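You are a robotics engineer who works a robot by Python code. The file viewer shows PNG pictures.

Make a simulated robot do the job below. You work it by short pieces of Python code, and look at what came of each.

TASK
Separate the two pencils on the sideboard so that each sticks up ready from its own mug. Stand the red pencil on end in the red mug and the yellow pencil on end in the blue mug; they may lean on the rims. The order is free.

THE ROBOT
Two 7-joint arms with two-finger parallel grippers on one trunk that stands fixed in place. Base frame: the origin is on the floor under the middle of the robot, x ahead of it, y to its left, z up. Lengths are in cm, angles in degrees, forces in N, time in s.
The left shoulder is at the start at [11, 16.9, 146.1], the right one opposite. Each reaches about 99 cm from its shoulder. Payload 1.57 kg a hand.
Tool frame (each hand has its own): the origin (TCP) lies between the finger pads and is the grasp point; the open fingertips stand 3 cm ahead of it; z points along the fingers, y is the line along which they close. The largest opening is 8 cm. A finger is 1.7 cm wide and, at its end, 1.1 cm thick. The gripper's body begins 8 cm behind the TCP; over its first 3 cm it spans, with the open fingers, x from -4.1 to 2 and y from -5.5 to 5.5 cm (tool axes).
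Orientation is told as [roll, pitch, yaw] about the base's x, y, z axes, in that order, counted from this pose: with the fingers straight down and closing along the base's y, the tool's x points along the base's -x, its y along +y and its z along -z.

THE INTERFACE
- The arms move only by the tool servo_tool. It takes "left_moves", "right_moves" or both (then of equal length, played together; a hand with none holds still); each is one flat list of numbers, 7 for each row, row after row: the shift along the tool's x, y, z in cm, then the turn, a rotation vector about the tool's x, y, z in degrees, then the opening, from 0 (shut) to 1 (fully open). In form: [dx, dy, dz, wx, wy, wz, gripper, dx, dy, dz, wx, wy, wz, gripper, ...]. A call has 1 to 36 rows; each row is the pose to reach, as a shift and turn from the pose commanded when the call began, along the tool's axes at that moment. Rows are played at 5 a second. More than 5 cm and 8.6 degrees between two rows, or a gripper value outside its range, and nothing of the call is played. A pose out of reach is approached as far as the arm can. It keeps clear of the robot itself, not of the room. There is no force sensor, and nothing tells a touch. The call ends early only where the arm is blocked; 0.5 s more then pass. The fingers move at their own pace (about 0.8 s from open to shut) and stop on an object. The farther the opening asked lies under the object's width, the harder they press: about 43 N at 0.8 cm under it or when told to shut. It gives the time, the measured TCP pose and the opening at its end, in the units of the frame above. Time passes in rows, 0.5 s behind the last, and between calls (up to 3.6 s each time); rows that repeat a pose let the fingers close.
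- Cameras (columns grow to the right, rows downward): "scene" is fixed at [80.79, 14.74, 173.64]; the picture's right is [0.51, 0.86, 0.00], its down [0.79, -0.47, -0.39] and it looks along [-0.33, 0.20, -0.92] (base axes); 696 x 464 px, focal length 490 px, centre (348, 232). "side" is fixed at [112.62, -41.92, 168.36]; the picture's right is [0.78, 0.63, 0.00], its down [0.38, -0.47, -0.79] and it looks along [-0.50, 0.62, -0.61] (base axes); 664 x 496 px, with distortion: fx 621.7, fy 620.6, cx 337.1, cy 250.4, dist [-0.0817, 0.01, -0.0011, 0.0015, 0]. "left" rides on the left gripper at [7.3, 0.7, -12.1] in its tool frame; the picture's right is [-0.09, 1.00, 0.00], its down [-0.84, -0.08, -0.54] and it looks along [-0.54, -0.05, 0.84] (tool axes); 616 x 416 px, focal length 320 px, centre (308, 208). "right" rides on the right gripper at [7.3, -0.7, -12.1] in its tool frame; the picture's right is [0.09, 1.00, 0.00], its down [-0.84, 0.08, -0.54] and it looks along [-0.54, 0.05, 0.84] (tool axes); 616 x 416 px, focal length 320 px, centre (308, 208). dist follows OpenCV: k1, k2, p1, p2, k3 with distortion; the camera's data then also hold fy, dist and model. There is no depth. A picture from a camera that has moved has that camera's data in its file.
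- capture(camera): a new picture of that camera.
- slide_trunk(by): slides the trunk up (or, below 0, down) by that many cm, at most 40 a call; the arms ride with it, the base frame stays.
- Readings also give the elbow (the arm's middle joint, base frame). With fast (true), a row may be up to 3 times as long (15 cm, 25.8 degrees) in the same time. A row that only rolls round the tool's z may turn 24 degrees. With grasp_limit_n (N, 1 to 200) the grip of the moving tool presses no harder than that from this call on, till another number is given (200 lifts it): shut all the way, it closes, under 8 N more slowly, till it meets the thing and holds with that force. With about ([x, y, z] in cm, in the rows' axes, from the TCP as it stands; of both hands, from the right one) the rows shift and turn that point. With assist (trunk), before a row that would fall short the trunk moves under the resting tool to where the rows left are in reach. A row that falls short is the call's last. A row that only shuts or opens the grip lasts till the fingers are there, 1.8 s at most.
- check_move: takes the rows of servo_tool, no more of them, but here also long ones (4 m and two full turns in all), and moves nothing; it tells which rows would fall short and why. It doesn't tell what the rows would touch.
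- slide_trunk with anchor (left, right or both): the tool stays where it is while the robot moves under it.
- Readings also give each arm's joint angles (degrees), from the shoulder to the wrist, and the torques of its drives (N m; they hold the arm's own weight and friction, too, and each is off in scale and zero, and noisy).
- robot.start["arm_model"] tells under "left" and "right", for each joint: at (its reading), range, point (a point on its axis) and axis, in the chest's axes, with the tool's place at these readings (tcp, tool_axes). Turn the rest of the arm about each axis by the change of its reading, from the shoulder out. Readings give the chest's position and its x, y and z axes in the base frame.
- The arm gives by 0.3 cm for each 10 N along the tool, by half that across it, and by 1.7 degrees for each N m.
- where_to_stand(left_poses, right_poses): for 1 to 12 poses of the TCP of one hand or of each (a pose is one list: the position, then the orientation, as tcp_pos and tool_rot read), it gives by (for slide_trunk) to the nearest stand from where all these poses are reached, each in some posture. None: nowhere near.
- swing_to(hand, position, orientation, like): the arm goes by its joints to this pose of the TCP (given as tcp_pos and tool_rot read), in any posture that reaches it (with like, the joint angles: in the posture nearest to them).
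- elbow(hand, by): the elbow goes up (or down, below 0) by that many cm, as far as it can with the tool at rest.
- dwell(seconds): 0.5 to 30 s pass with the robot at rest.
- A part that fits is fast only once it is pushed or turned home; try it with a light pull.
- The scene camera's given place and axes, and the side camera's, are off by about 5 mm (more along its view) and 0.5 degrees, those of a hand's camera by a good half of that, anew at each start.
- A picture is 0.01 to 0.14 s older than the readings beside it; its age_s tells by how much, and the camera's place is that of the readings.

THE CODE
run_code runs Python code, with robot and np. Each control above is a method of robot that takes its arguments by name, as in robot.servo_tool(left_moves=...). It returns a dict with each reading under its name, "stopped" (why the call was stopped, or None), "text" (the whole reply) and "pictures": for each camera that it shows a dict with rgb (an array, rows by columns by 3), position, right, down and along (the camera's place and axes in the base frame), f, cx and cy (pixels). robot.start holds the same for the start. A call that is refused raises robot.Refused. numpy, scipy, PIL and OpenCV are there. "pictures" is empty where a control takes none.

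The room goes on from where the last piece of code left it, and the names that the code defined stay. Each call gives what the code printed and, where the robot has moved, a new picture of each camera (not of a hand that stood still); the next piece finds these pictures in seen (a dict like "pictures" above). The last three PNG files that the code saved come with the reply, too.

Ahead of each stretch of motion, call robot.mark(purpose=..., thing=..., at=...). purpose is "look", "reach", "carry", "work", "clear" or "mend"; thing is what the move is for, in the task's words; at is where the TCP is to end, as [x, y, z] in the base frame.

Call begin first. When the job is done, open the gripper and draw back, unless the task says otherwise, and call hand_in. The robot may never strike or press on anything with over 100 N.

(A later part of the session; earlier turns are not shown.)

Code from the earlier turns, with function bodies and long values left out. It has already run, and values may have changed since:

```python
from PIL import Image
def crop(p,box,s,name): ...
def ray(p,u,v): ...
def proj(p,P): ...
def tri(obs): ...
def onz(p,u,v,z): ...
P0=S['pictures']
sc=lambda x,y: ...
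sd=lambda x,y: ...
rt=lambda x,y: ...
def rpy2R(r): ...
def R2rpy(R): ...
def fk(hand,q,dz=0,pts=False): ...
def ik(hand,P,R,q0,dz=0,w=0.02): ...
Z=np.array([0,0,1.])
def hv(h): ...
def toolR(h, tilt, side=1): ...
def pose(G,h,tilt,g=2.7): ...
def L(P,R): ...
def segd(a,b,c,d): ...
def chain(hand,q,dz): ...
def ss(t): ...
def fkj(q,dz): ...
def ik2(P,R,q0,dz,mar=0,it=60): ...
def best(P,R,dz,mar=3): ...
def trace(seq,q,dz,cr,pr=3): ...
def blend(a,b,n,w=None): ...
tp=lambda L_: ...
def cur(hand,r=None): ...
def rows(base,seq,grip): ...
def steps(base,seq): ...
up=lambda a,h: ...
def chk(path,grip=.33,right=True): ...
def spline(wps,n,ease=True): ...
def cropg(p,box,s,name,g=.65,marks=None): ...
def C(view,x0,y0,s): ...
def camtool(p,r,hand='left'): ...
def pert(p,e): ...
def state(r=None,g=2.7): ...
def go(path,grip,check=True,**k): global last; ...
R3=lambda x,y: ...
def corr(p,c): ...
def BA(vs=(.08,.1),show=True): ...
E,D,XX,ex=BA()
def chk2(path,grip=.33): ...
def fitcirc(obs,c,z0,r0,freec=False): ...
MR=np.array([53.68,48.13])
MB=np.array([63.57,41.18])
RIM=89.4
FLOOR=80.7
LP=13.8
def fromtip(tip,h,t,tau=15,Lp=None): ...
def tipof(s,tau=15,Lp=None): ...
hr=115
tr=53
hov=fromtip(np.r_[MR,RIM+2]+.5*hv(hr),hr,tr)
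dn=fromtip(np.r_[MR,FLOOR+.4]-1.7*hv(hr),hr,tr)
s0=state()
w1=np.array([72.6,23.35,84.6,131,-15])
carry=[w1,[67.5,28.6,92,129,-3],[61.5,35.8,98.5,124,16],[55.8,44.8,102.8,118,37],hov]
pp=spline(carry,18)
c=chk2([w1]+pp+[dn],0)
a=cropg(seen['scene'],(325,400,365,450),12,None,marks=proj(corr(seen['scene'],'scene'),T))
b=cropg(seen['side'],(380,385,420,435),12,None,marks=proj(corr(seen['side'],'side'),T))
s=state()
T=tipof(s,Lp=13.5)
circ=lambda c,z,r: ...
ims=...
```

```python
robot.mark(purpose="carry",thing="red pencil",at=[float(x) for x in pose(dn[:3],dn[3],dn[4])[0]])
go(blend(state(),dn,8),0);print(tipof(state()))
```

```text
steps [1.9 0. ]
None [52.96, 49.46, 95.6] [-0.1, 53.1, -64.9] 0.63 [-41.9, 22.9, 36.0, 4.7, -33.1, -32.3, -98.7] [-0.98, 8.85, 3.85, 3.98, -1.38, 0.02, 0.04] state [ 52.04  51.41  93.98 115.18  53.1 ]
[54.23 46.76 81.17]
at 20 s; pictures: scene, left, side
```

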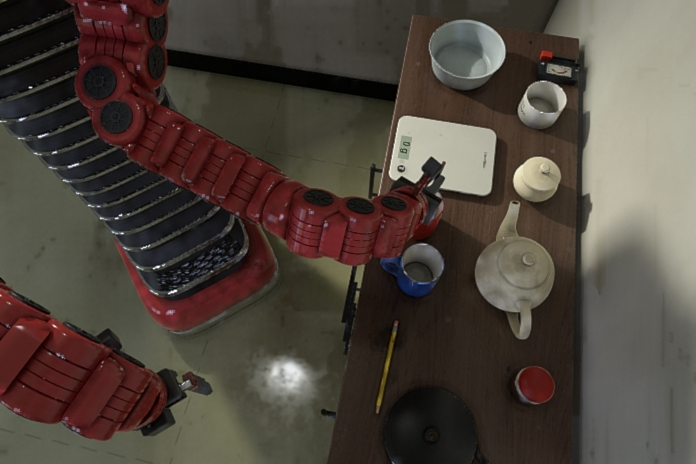

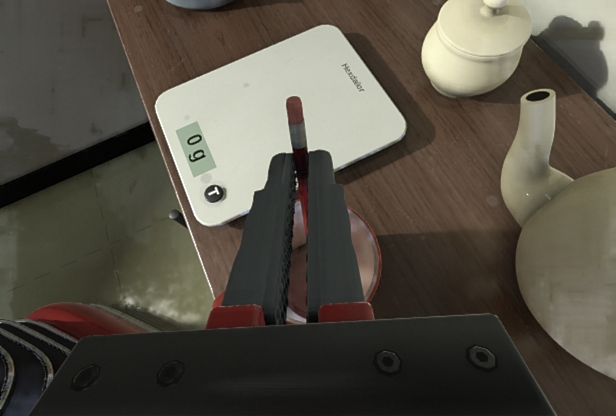

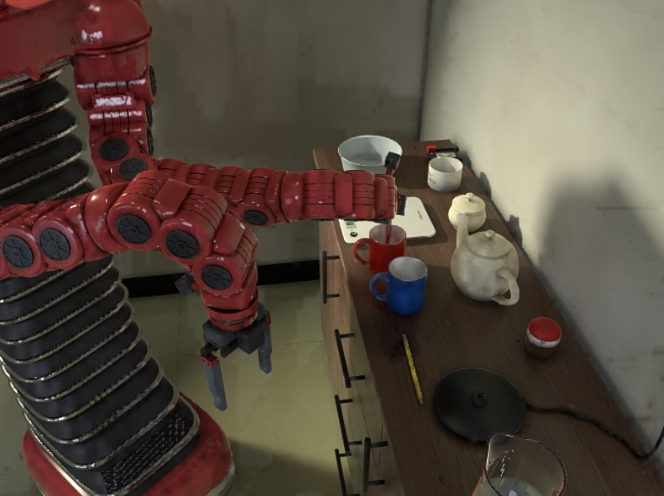

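```python
robot.mark(purpose="clear",thing="red pencil",at=[54.3,46.6,98.0])
last=robot.servo_tool(left_moves=[0,0,0,0,0,0,.33]);print(last['left_opening'],state())
```

```text
2.64 [ 52.02  51.41  93.92 114.98  52.6 ]
at 21 s; pictures: scene, left, side
```

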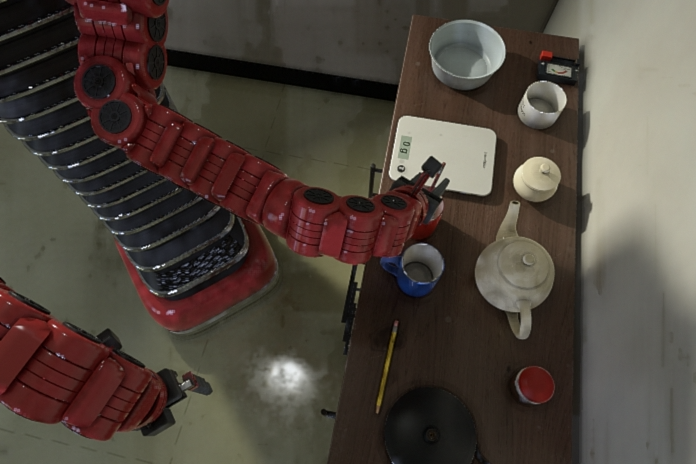

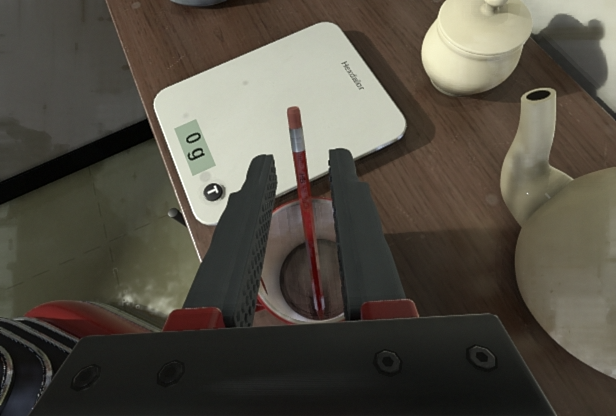

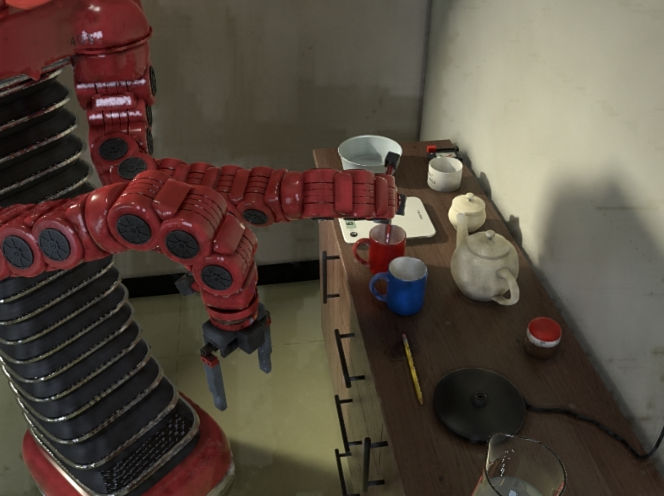

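```python
gy=np.array([71.53,30.29,80.68,135,-15])
toY=[state(),[53.4,48.5,96.4,115,51],[57,43.5,98,119,36],[62.3,38,96.5,125,16],[67.6,33.2,92,131,-4],[70.8,30.9,86.5,134.5,-13.5],up(gy,2.5)]
pY=spline(toY,20);print(chk2(pY+[gy]))
for hb in (80,87,95):
    hovB=fromtip(np.r_[MB,RIM+2]+.5*hv(hb),hb,53);dnB=fromtip(np.r_[MB,FLOOR+.4]-1.7*hv(hb),hb,53)
    carB=[[70.9,30.9,84.6,135,-15],[67.6,32.5,92,126,-5],[65.3,35.7,98.5,110+(hb-82)*.4,14],[64.2,41,102.8,93+(hb-82)*.7,35],hovB]
    print(hb,chk2(spline(toY,10)+[gy,carB[0]]+spline(carB,14)+blend(hovB,dnB,3)+[dnB+np.r_[-4*toolR(hb,53)[:,2],0,0]]+[dnB+np.r_[-10*toolR(hb,53)[:,2],0,0]]))
```

```text
every row is in reach
80 every row is in reach
87 every row is in reach
95 every row is in reach
at 21 s; pictures: scene, side
```

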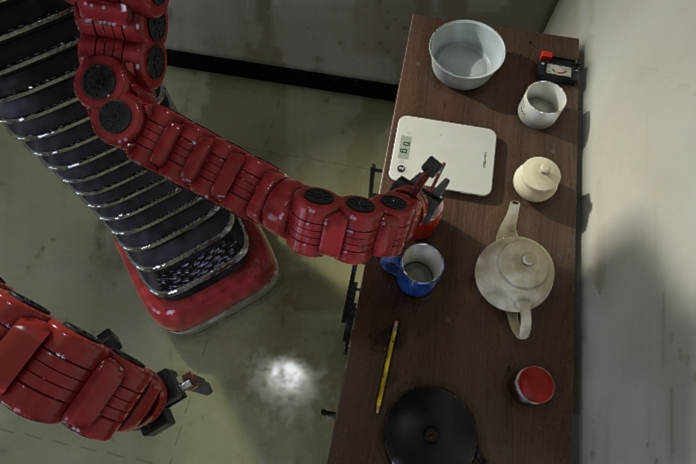

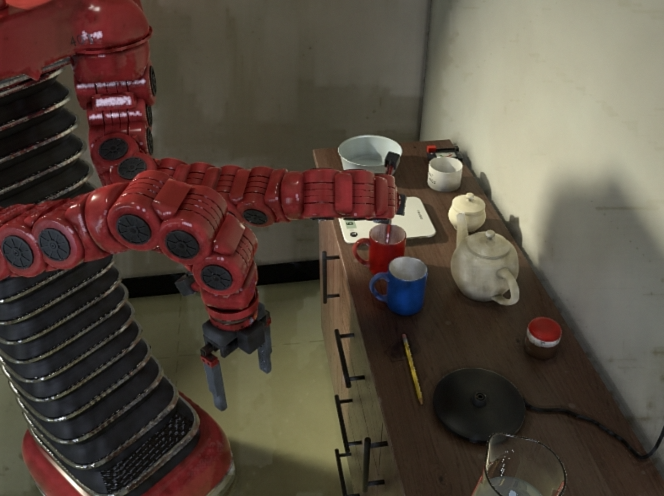

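```python
robot.mark(purpose="reach",thing="yellow pencil",at=[float(x) for x in pose(gy[:3],gy[3],gy[4])[0]])
go(pY,.33)
```

```text
steps [2.5 6. ]
None [71.06, 30.61, 85.71] [-0.3, -14.5, -44.9] 2.64 [-12.5, 33.6, 22.2, -4.4, 6.9, -25.7, -77.9] [-0.25, 17.38, -0.62, 3.32, 0.41, 0.19, 0.05] state [ 71.53  30.12  83.1  135.02 -14.5 ]
at 26 s; pictures: scene, left, side
```

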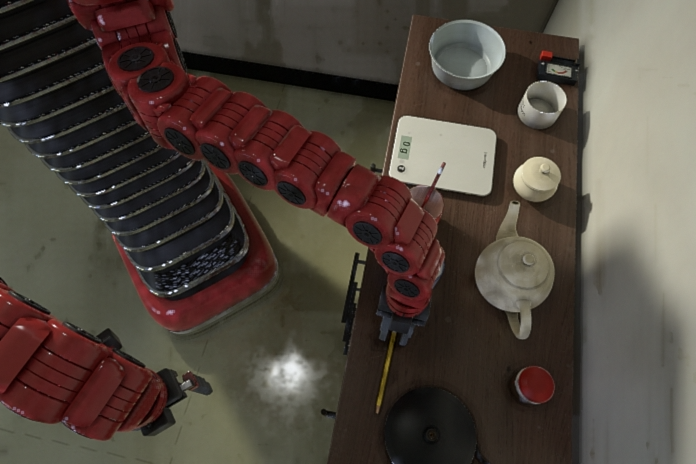

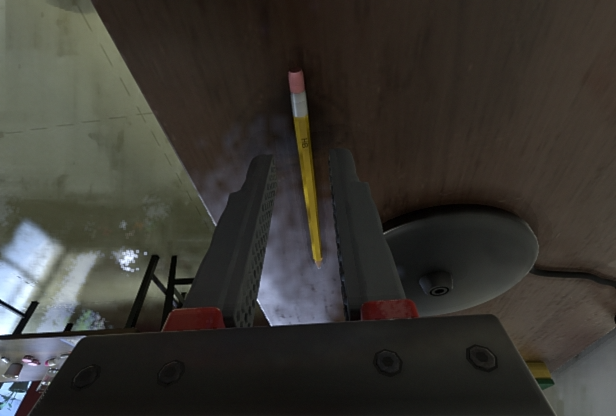

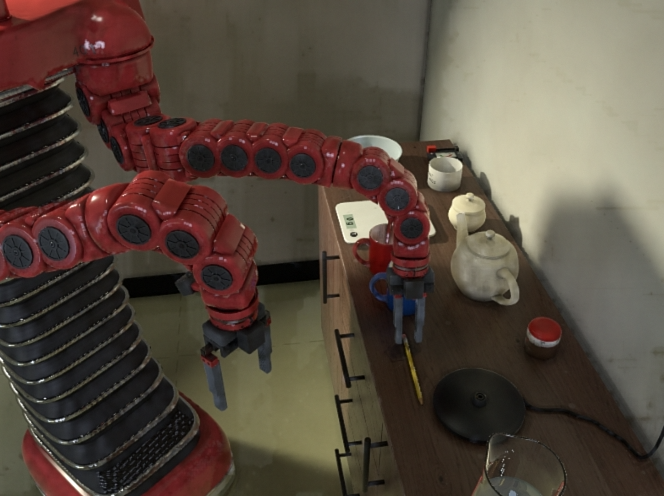

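```python
pl=corr(seen['left'],'left')
cropg(seen['left'],(240,55,400,285),5,'a.png',marks=proj(pl,[XX[k] for k in('y_end','y_fb','y_ef','y_pw','y_tip')]))
print(onz(pl,301,117,80.53),XX['y_fb'],onz(pl,319.5,268,80.53),XX['y_tip'])
```

```text
[70.64 31.36 80.53] [70.47 31.35 80.57] [81.21 20.79 80.53] [81.03 20.79 80.52]
at 26 s; pictures: a.png
```

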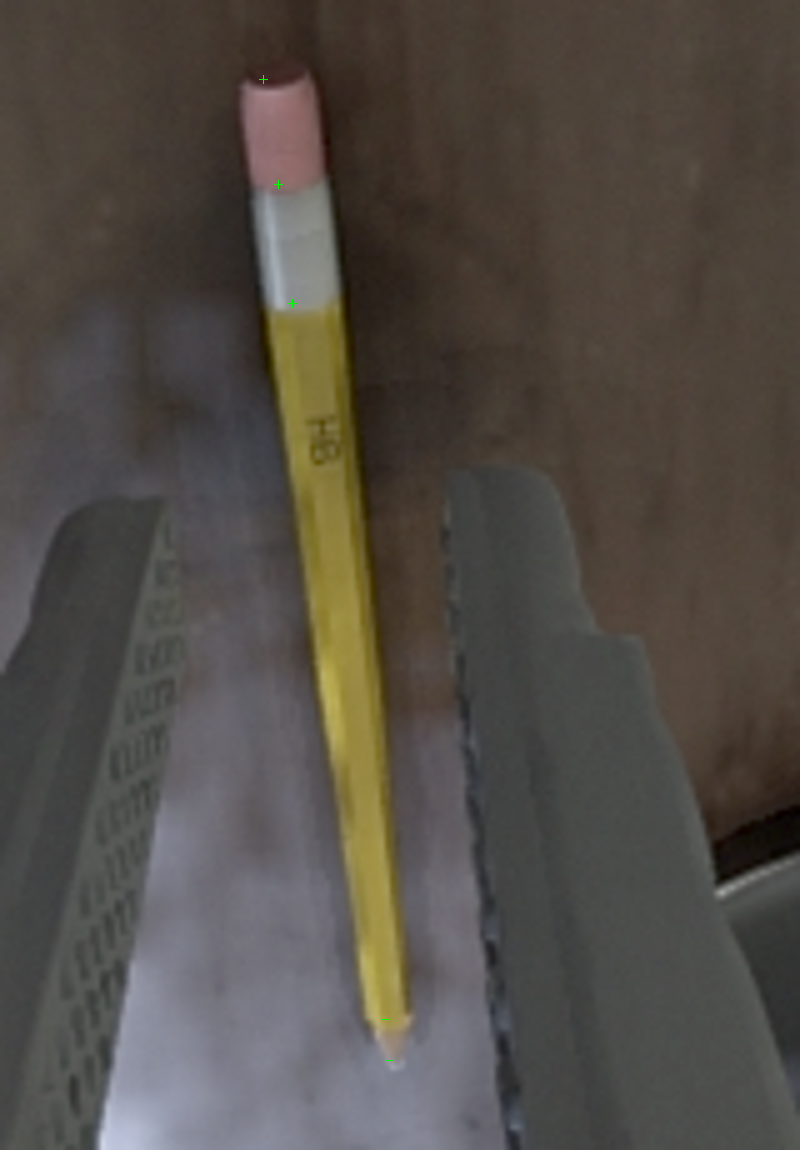

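```python
gy=np.array([71.62,30.3,80.7,135,-15])
robot.mark(purpose="reach",thing="yellow pencil",at=[float(x) for x in pose(gy[:3],gy[3],gy[4])[0]])
go(blend(state(),gy,4),.33)
```

```text
steps [0.8 0.3]
None [71.27, 30.97, 83.35] [0.3, -14.9, -45.2] 2.64 [-10.4, 32.4, 20.7, -4.3, 10.2, -24.8, -78.5] [-0.95, 18.73, -0.07, 4.5, 0.37, 0.11, 0.0] state [ 71.77  30.49  80.74 134.88 -14.9 ]
at 27 s; pictures: scene, left, side
```

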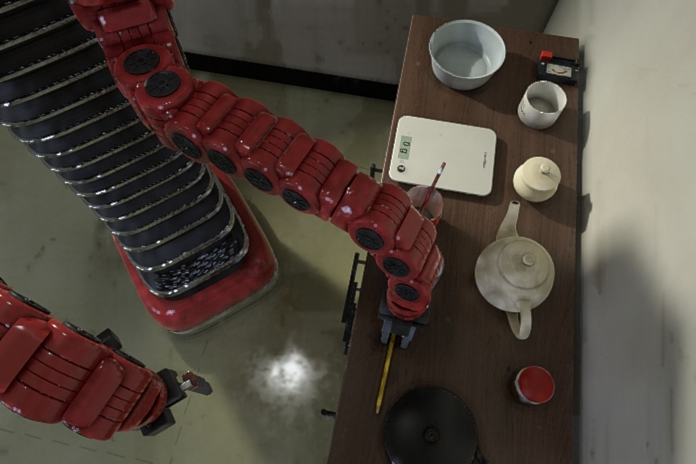

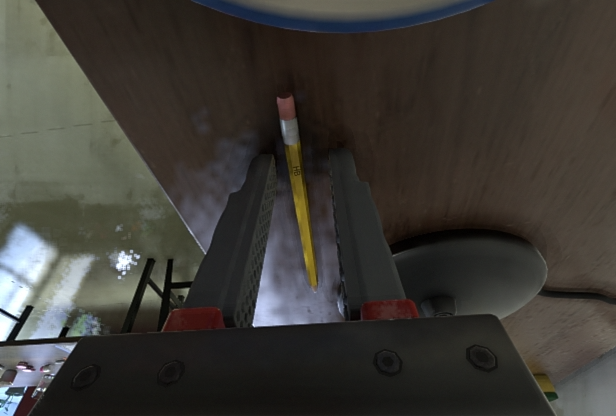

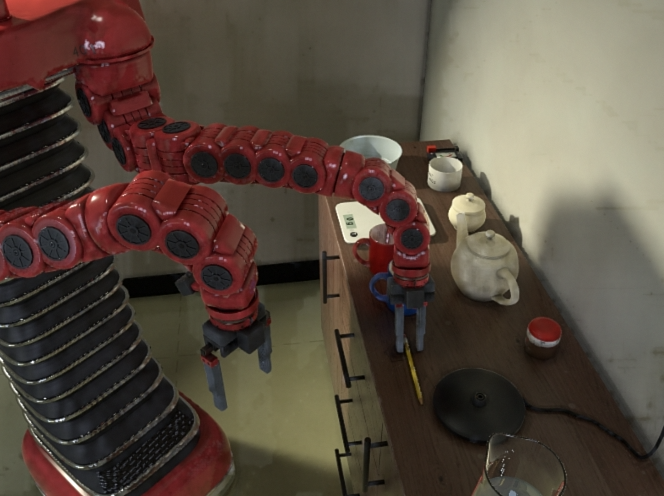

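```python
s0=state()+[-.17,-.17,-.06,0,0]
go([s0,s0],[.25,0],check=False,grasp_limit_n=15)
LP=np.linalg.norm(np.array([81.1,20.79])-state()[:2])+.3;print(LP)
def planB(hb):
    hovB=fromtip(np.r_[MB,RIM+2]+.5*hv(hb),hb,53);dnB=fromtip(np.r_[MB,FLOOR+.35]-1.7*hv(hb),hb,53)
    return [[70.9,30.9,84.6,135,-15],[67.6,32.5,92,126,-5],[65.3,35.7,98.5,110+(hb-82)*.4,14],[64.2,41,102.8,93+(hb-82)*.7,35],hovB],hovB,dnB
for hb in (87,95):
    carB,hovB,dnB=planB(hb)
    print(hb,chk2([carB[0]]+spline(carB,18)+blend(hovB,dnB,6)+[dnB+np.r_[-4*toolR(hb,53)[:,2],0,0]]+[dnB+np.r_[-10*toolR(hb,53)[:,2],0,0]],0))
```

```text
steps [0.2 0.3]
None [71.15, 30.8, 83.18] [-0.1, -15.2, -45.3] 0.63 [-10.6, 32.6, 21.0, -4.6, 10.0, -24.7, -78.8] [-0.83, 17.07, -0.19, 4.07, 0.35, 0.04, 0.06] state [ 71.64  30.29  80.57 134.67 -15.2 ]
13.706019160141762
87 every row is in reach
95 every row is in reach
at 29 s; pictures: scene, left, side
```

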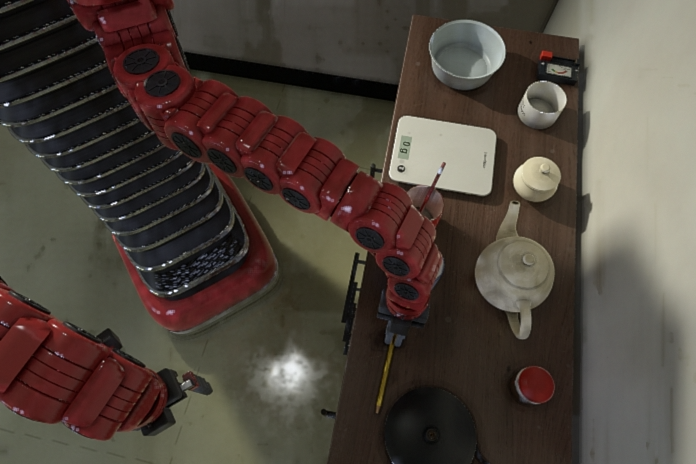

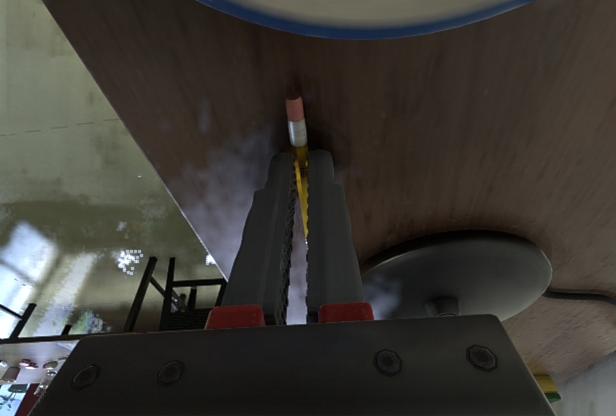

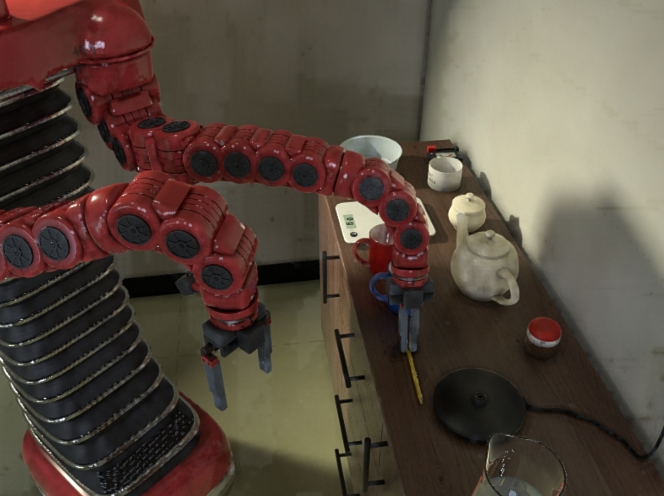

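```python
hb=92;carB,hovB,dnB=planB(hb)
robot.mark(purpose="carry",thing="yellow pencil",at=[float(x) for x in pose(dnB[:3],dnB[3],dnB[4])[0]])
s0=state()
go(spline([s0,s0+[-.1,.1,1.5,0,0]]+carB,22),0)
s=state();T=tipof(s,Lp=LP-.3);print(T)
now={k:robot.capture(camera=k)['pictures'][k] for k in('scene','side','left')}
ims=[cropg(now[k],bx,5,None,marks=proj(corr(now[k],k),[T,s[:3]]+circ(MB,RIM,3.8))) for k,bx in(('scene',(370,150,490,310)),('side',(350,165,470,325)),('left',(240,180,400,340)))]
Image.fromarray(np.hstack(ims)).save('a.png')
```

```text
steps [2.4 5.5]
None [63.36, 44.55, 105.82] [-0.4, 53.2, -87.8] 0.63 [-41.8, 27.5, 31.9, 7.2, -42.8, -31.1, -119.6] [-0.98, 16.12, 1.7, 5.96, -1.26, 0.72, 0.07] state [ 63.26  46.71 104.2   92.52  53.2 ]
[63.48 41.74 91.76]
at 36 s; pictures: scene, left, side, a.png
```

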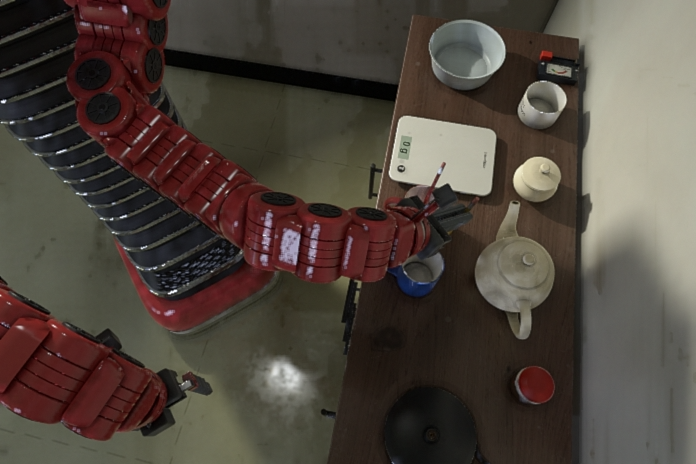

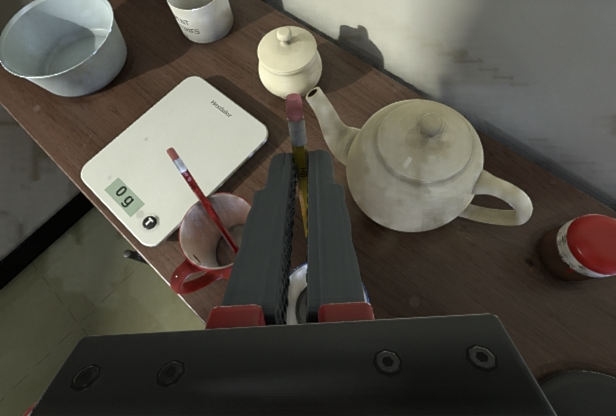

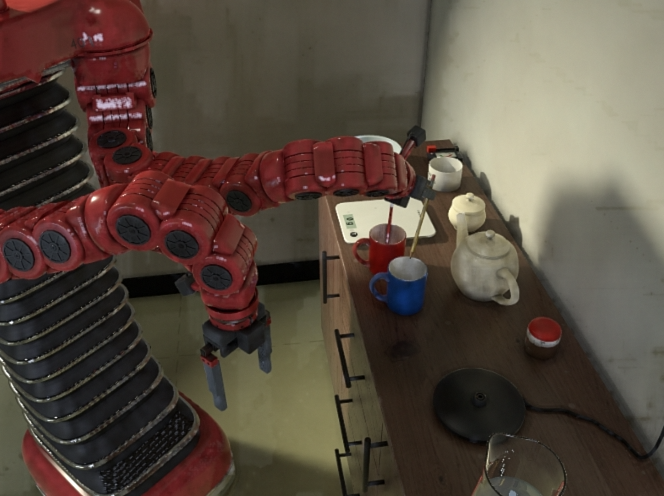

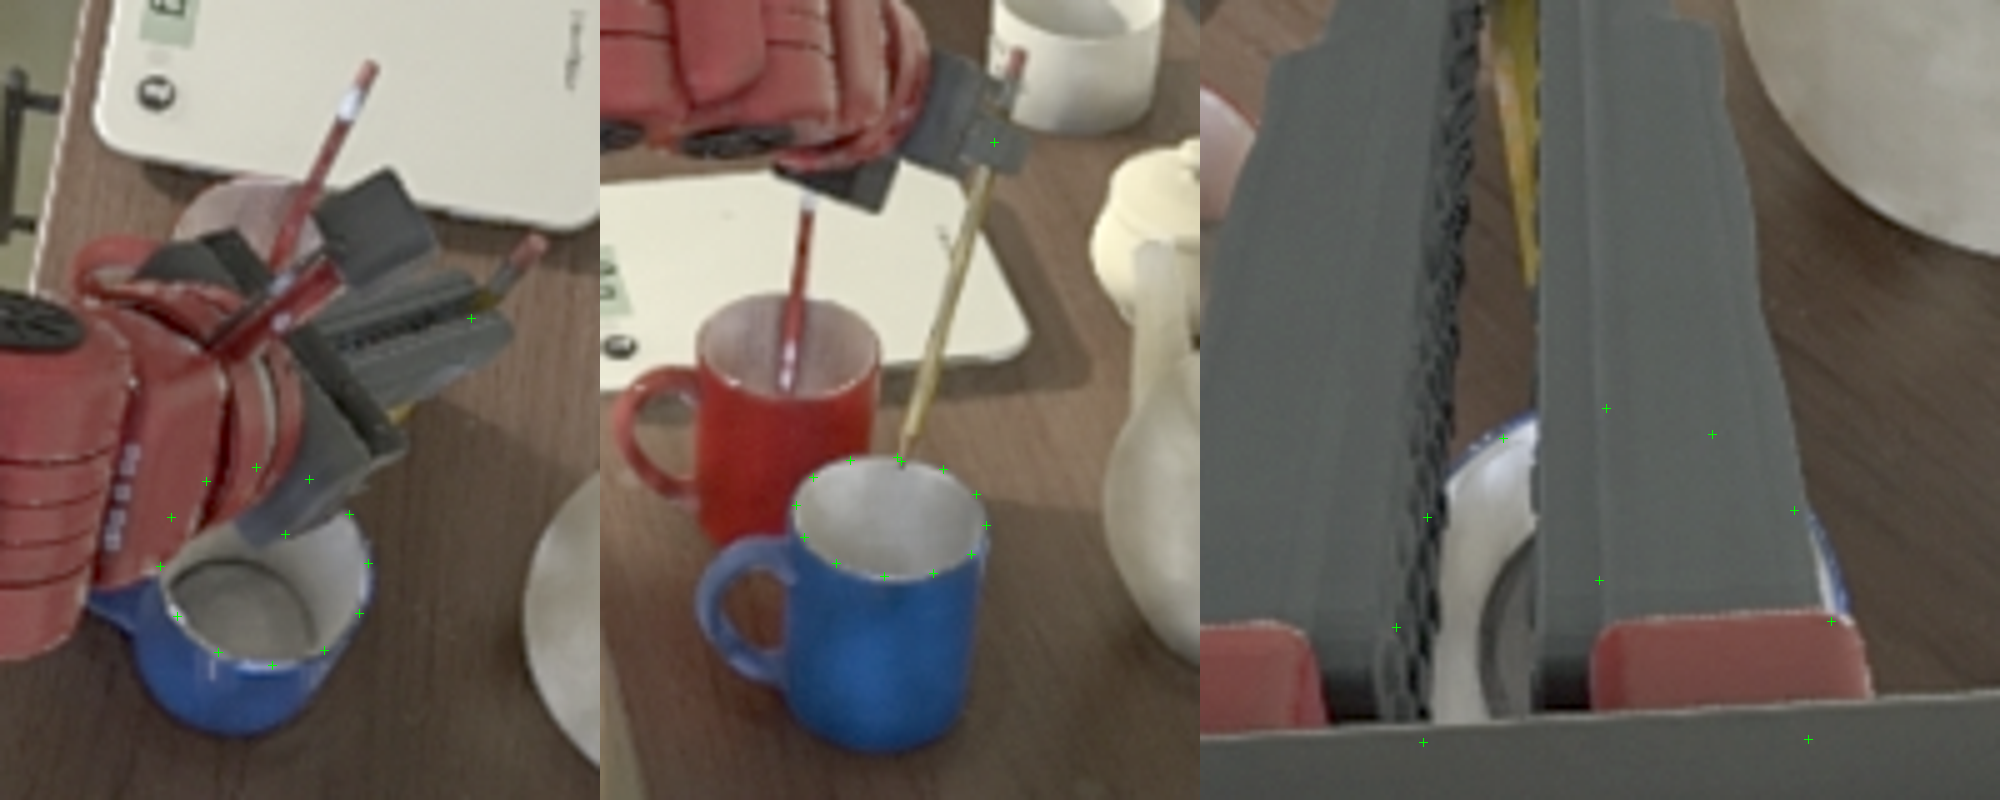

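```python
robot.mark(purpose="carry",thing="yellow pencil",at=[float(x) for x in pose(dnB[:3],dnB[3],dnB[4])[0]])
go(blend(state(),dnB,8),0);print(tipof(state()))
```

```text
steps [2.  0.2]
None [63.67, 42.44, 95.4] [0.3, 53.0, -87.8] 0.63 [-39.4, 19.3, 30.3, 10.4, -24.2, -33.4, -108.8] [-0.36, 13.04, 4.44, 4.13, -1.44, 0.26, 0.06] state [63.6  44.6  93.78 91.96 53.  ]
[63.78 39.46 81.07]
at 38 s; pictures: scene, left, side
```

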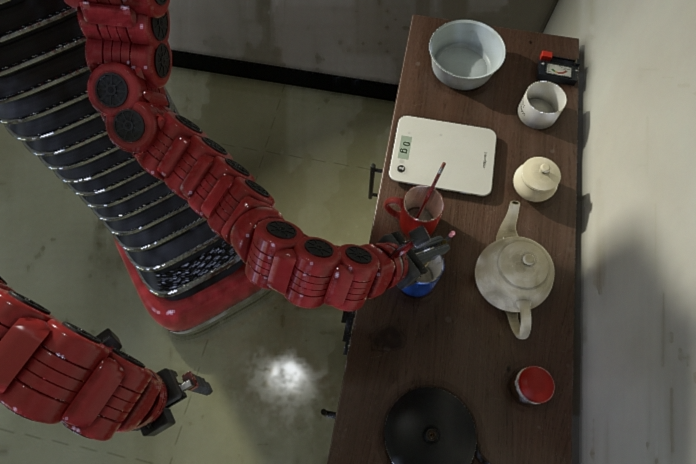

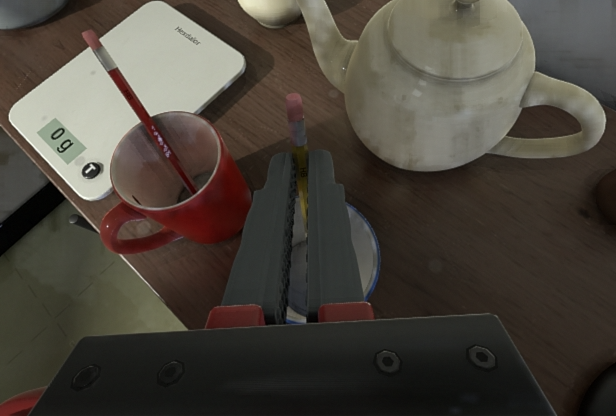

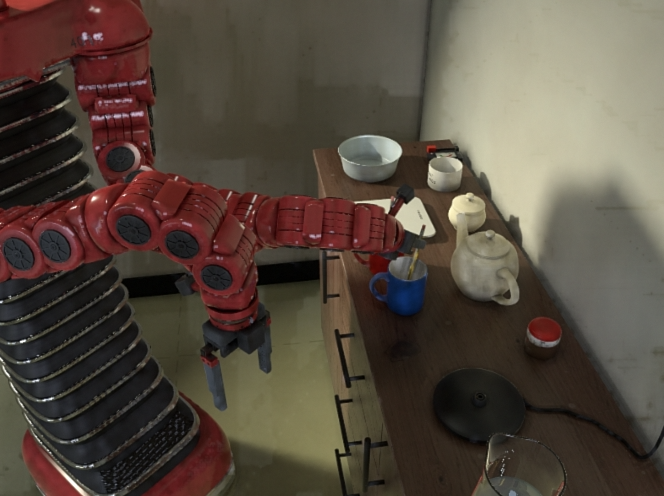

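```python
P,R=cur('left');end=P-14*R[:,2]
robot.mark(purpose="clear",thing="yellow pencil",at=[float(x) for x in end])
rw=[0,0,0,0,0,0,.33]
for i in range(1,10):
    rw+=[0,0,-14*float(ss(i/9)),0,0,0,.33+.67*float(ss((i-2)/6))]
c=robot.check_move(left_moves=rw)['text'];print(c)
if c.startswith('every'):
    last=robot.servo_tool(left_moves=rw);print(last['text'])
```

```text
every row is in reach
time: 41.6
left_tcp_pos: [63.81, 31.31, 103.81]
left_tool_rot: [0.5, 52.9, -88.0]
left_opening: 7.99
left_joint angles: [-55.2, 25.0, 31.5, 8.4, -41.2, -35.4, -110.2]
left_joint torques: [-0.97, 11.25, 2.58, 3.86, -1.32, 0.36, 0.06]
left_elbow: [45.57, 6.74, 113.53]
right_tcp_pos: [65.15, -4.99, 99.88]
right_tool_rot: [-0.1, 0.1, 0.0]
right_opening: 7.96
right_joint angles: [35.4, 34.5, -31.0, 4.0, 12.7, -37.3, 30.8]
right_joint torques: [0.47, 9.57, 2.39, 2.21, -0.09, -0.29, -0.13]
right_elbow: [47.99, -14.58, 123.72]
left joints allow a turn about the tool's z of: [80.0, -280.0]
trunk travel left (down, up): [-62.8, 26.2]
chest position: [0.44, -0.05, 123.01]
chest axes: [[1.0, 0.0, -0.0033], [0.0, 1.0, 0.0002], [0.0033, -0.0002, 1.0]]
at 42 s; pictures: scene, left, side
```

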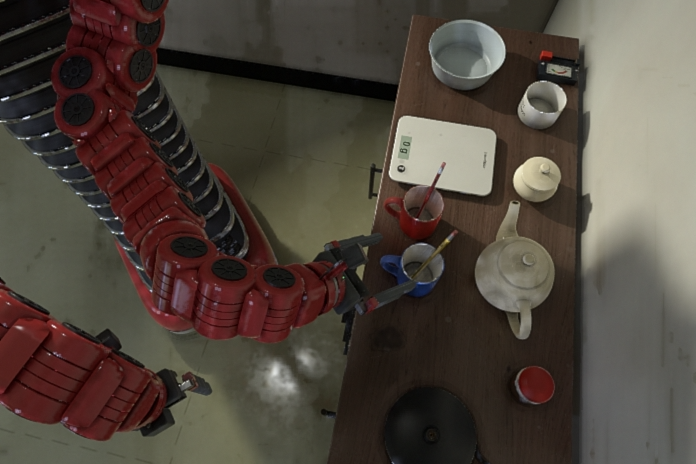

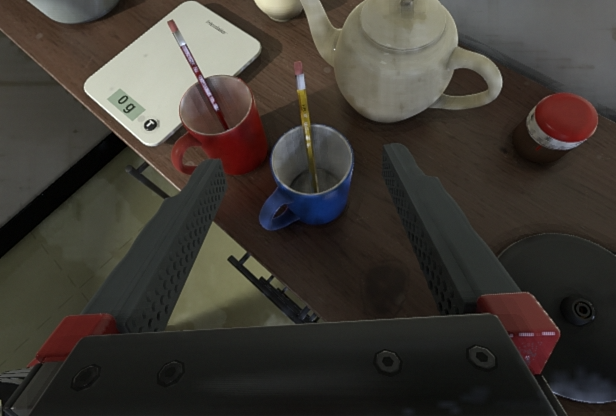

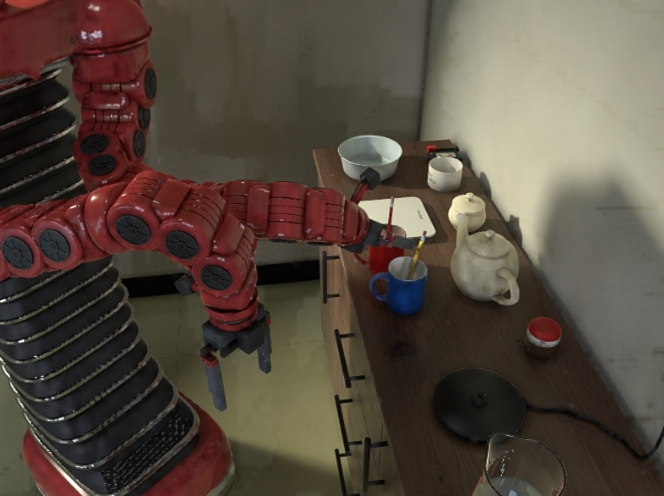

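```python
F={k:corr(seen[k],k) for k in('scene','side','left')}
for nm,o,M in(('red',[(F['scene'],444.5,162),(F['side'],392,195),(F['left'],170,21)],MR),('yellow',[(F['scene'],457,231),(F['side'],425,231),(F['left'],298,62)],MB)):
    X,e=tri(o);print(nm,X,e,'over rim',round(X[2]-RIM,1),'lean',round(np.degrees(np.arccos((X[2]-FLOOR)/17.7)),0))
Image.fromarray(np.hstack([cropg(P0['scene'],(330,0,600,464),2,None),cropg(seen['scene'],(330,0,600,464),2,None)])).save('a.png')
cropg(seen['left'],(140,0,400,240),4,'b.png')
```

```text
red [50.37 54.1  94.77] [0.05 0.22 0.25] over rim 5.4 lean 37.0
yellow [62.83 47.98 94.49] [0.1  0.19 0.15] over rim 5.1 lean 39.0
at 42 s; pictures: a.png, b.png
```

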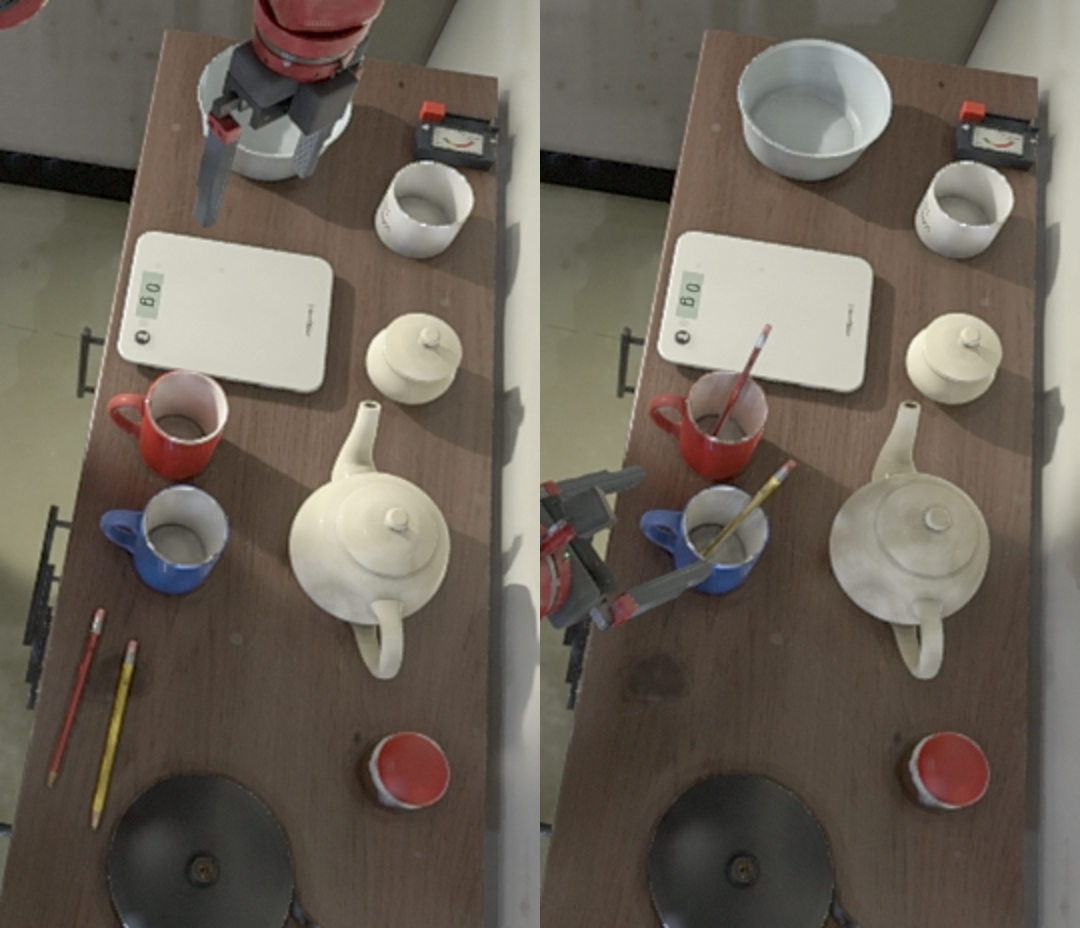

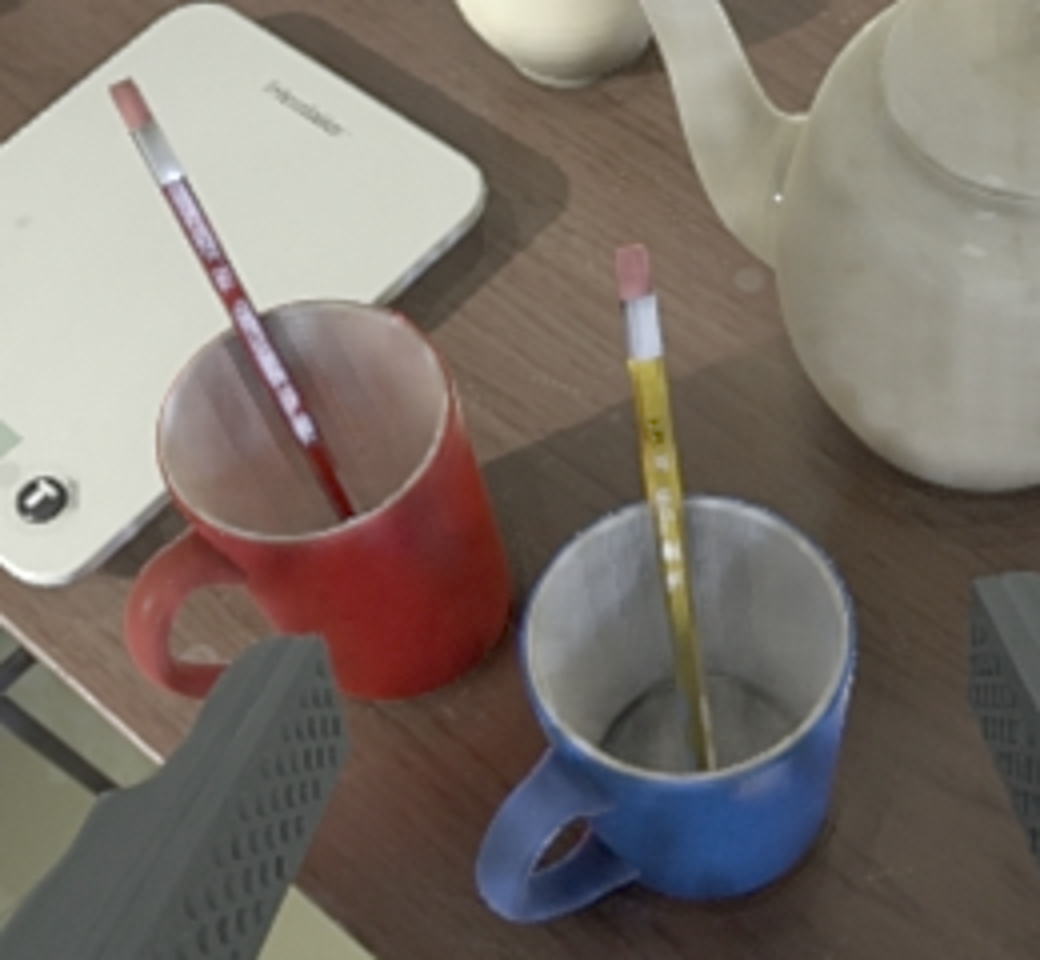

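Request:
hand_in()

```text
Handed in.
```

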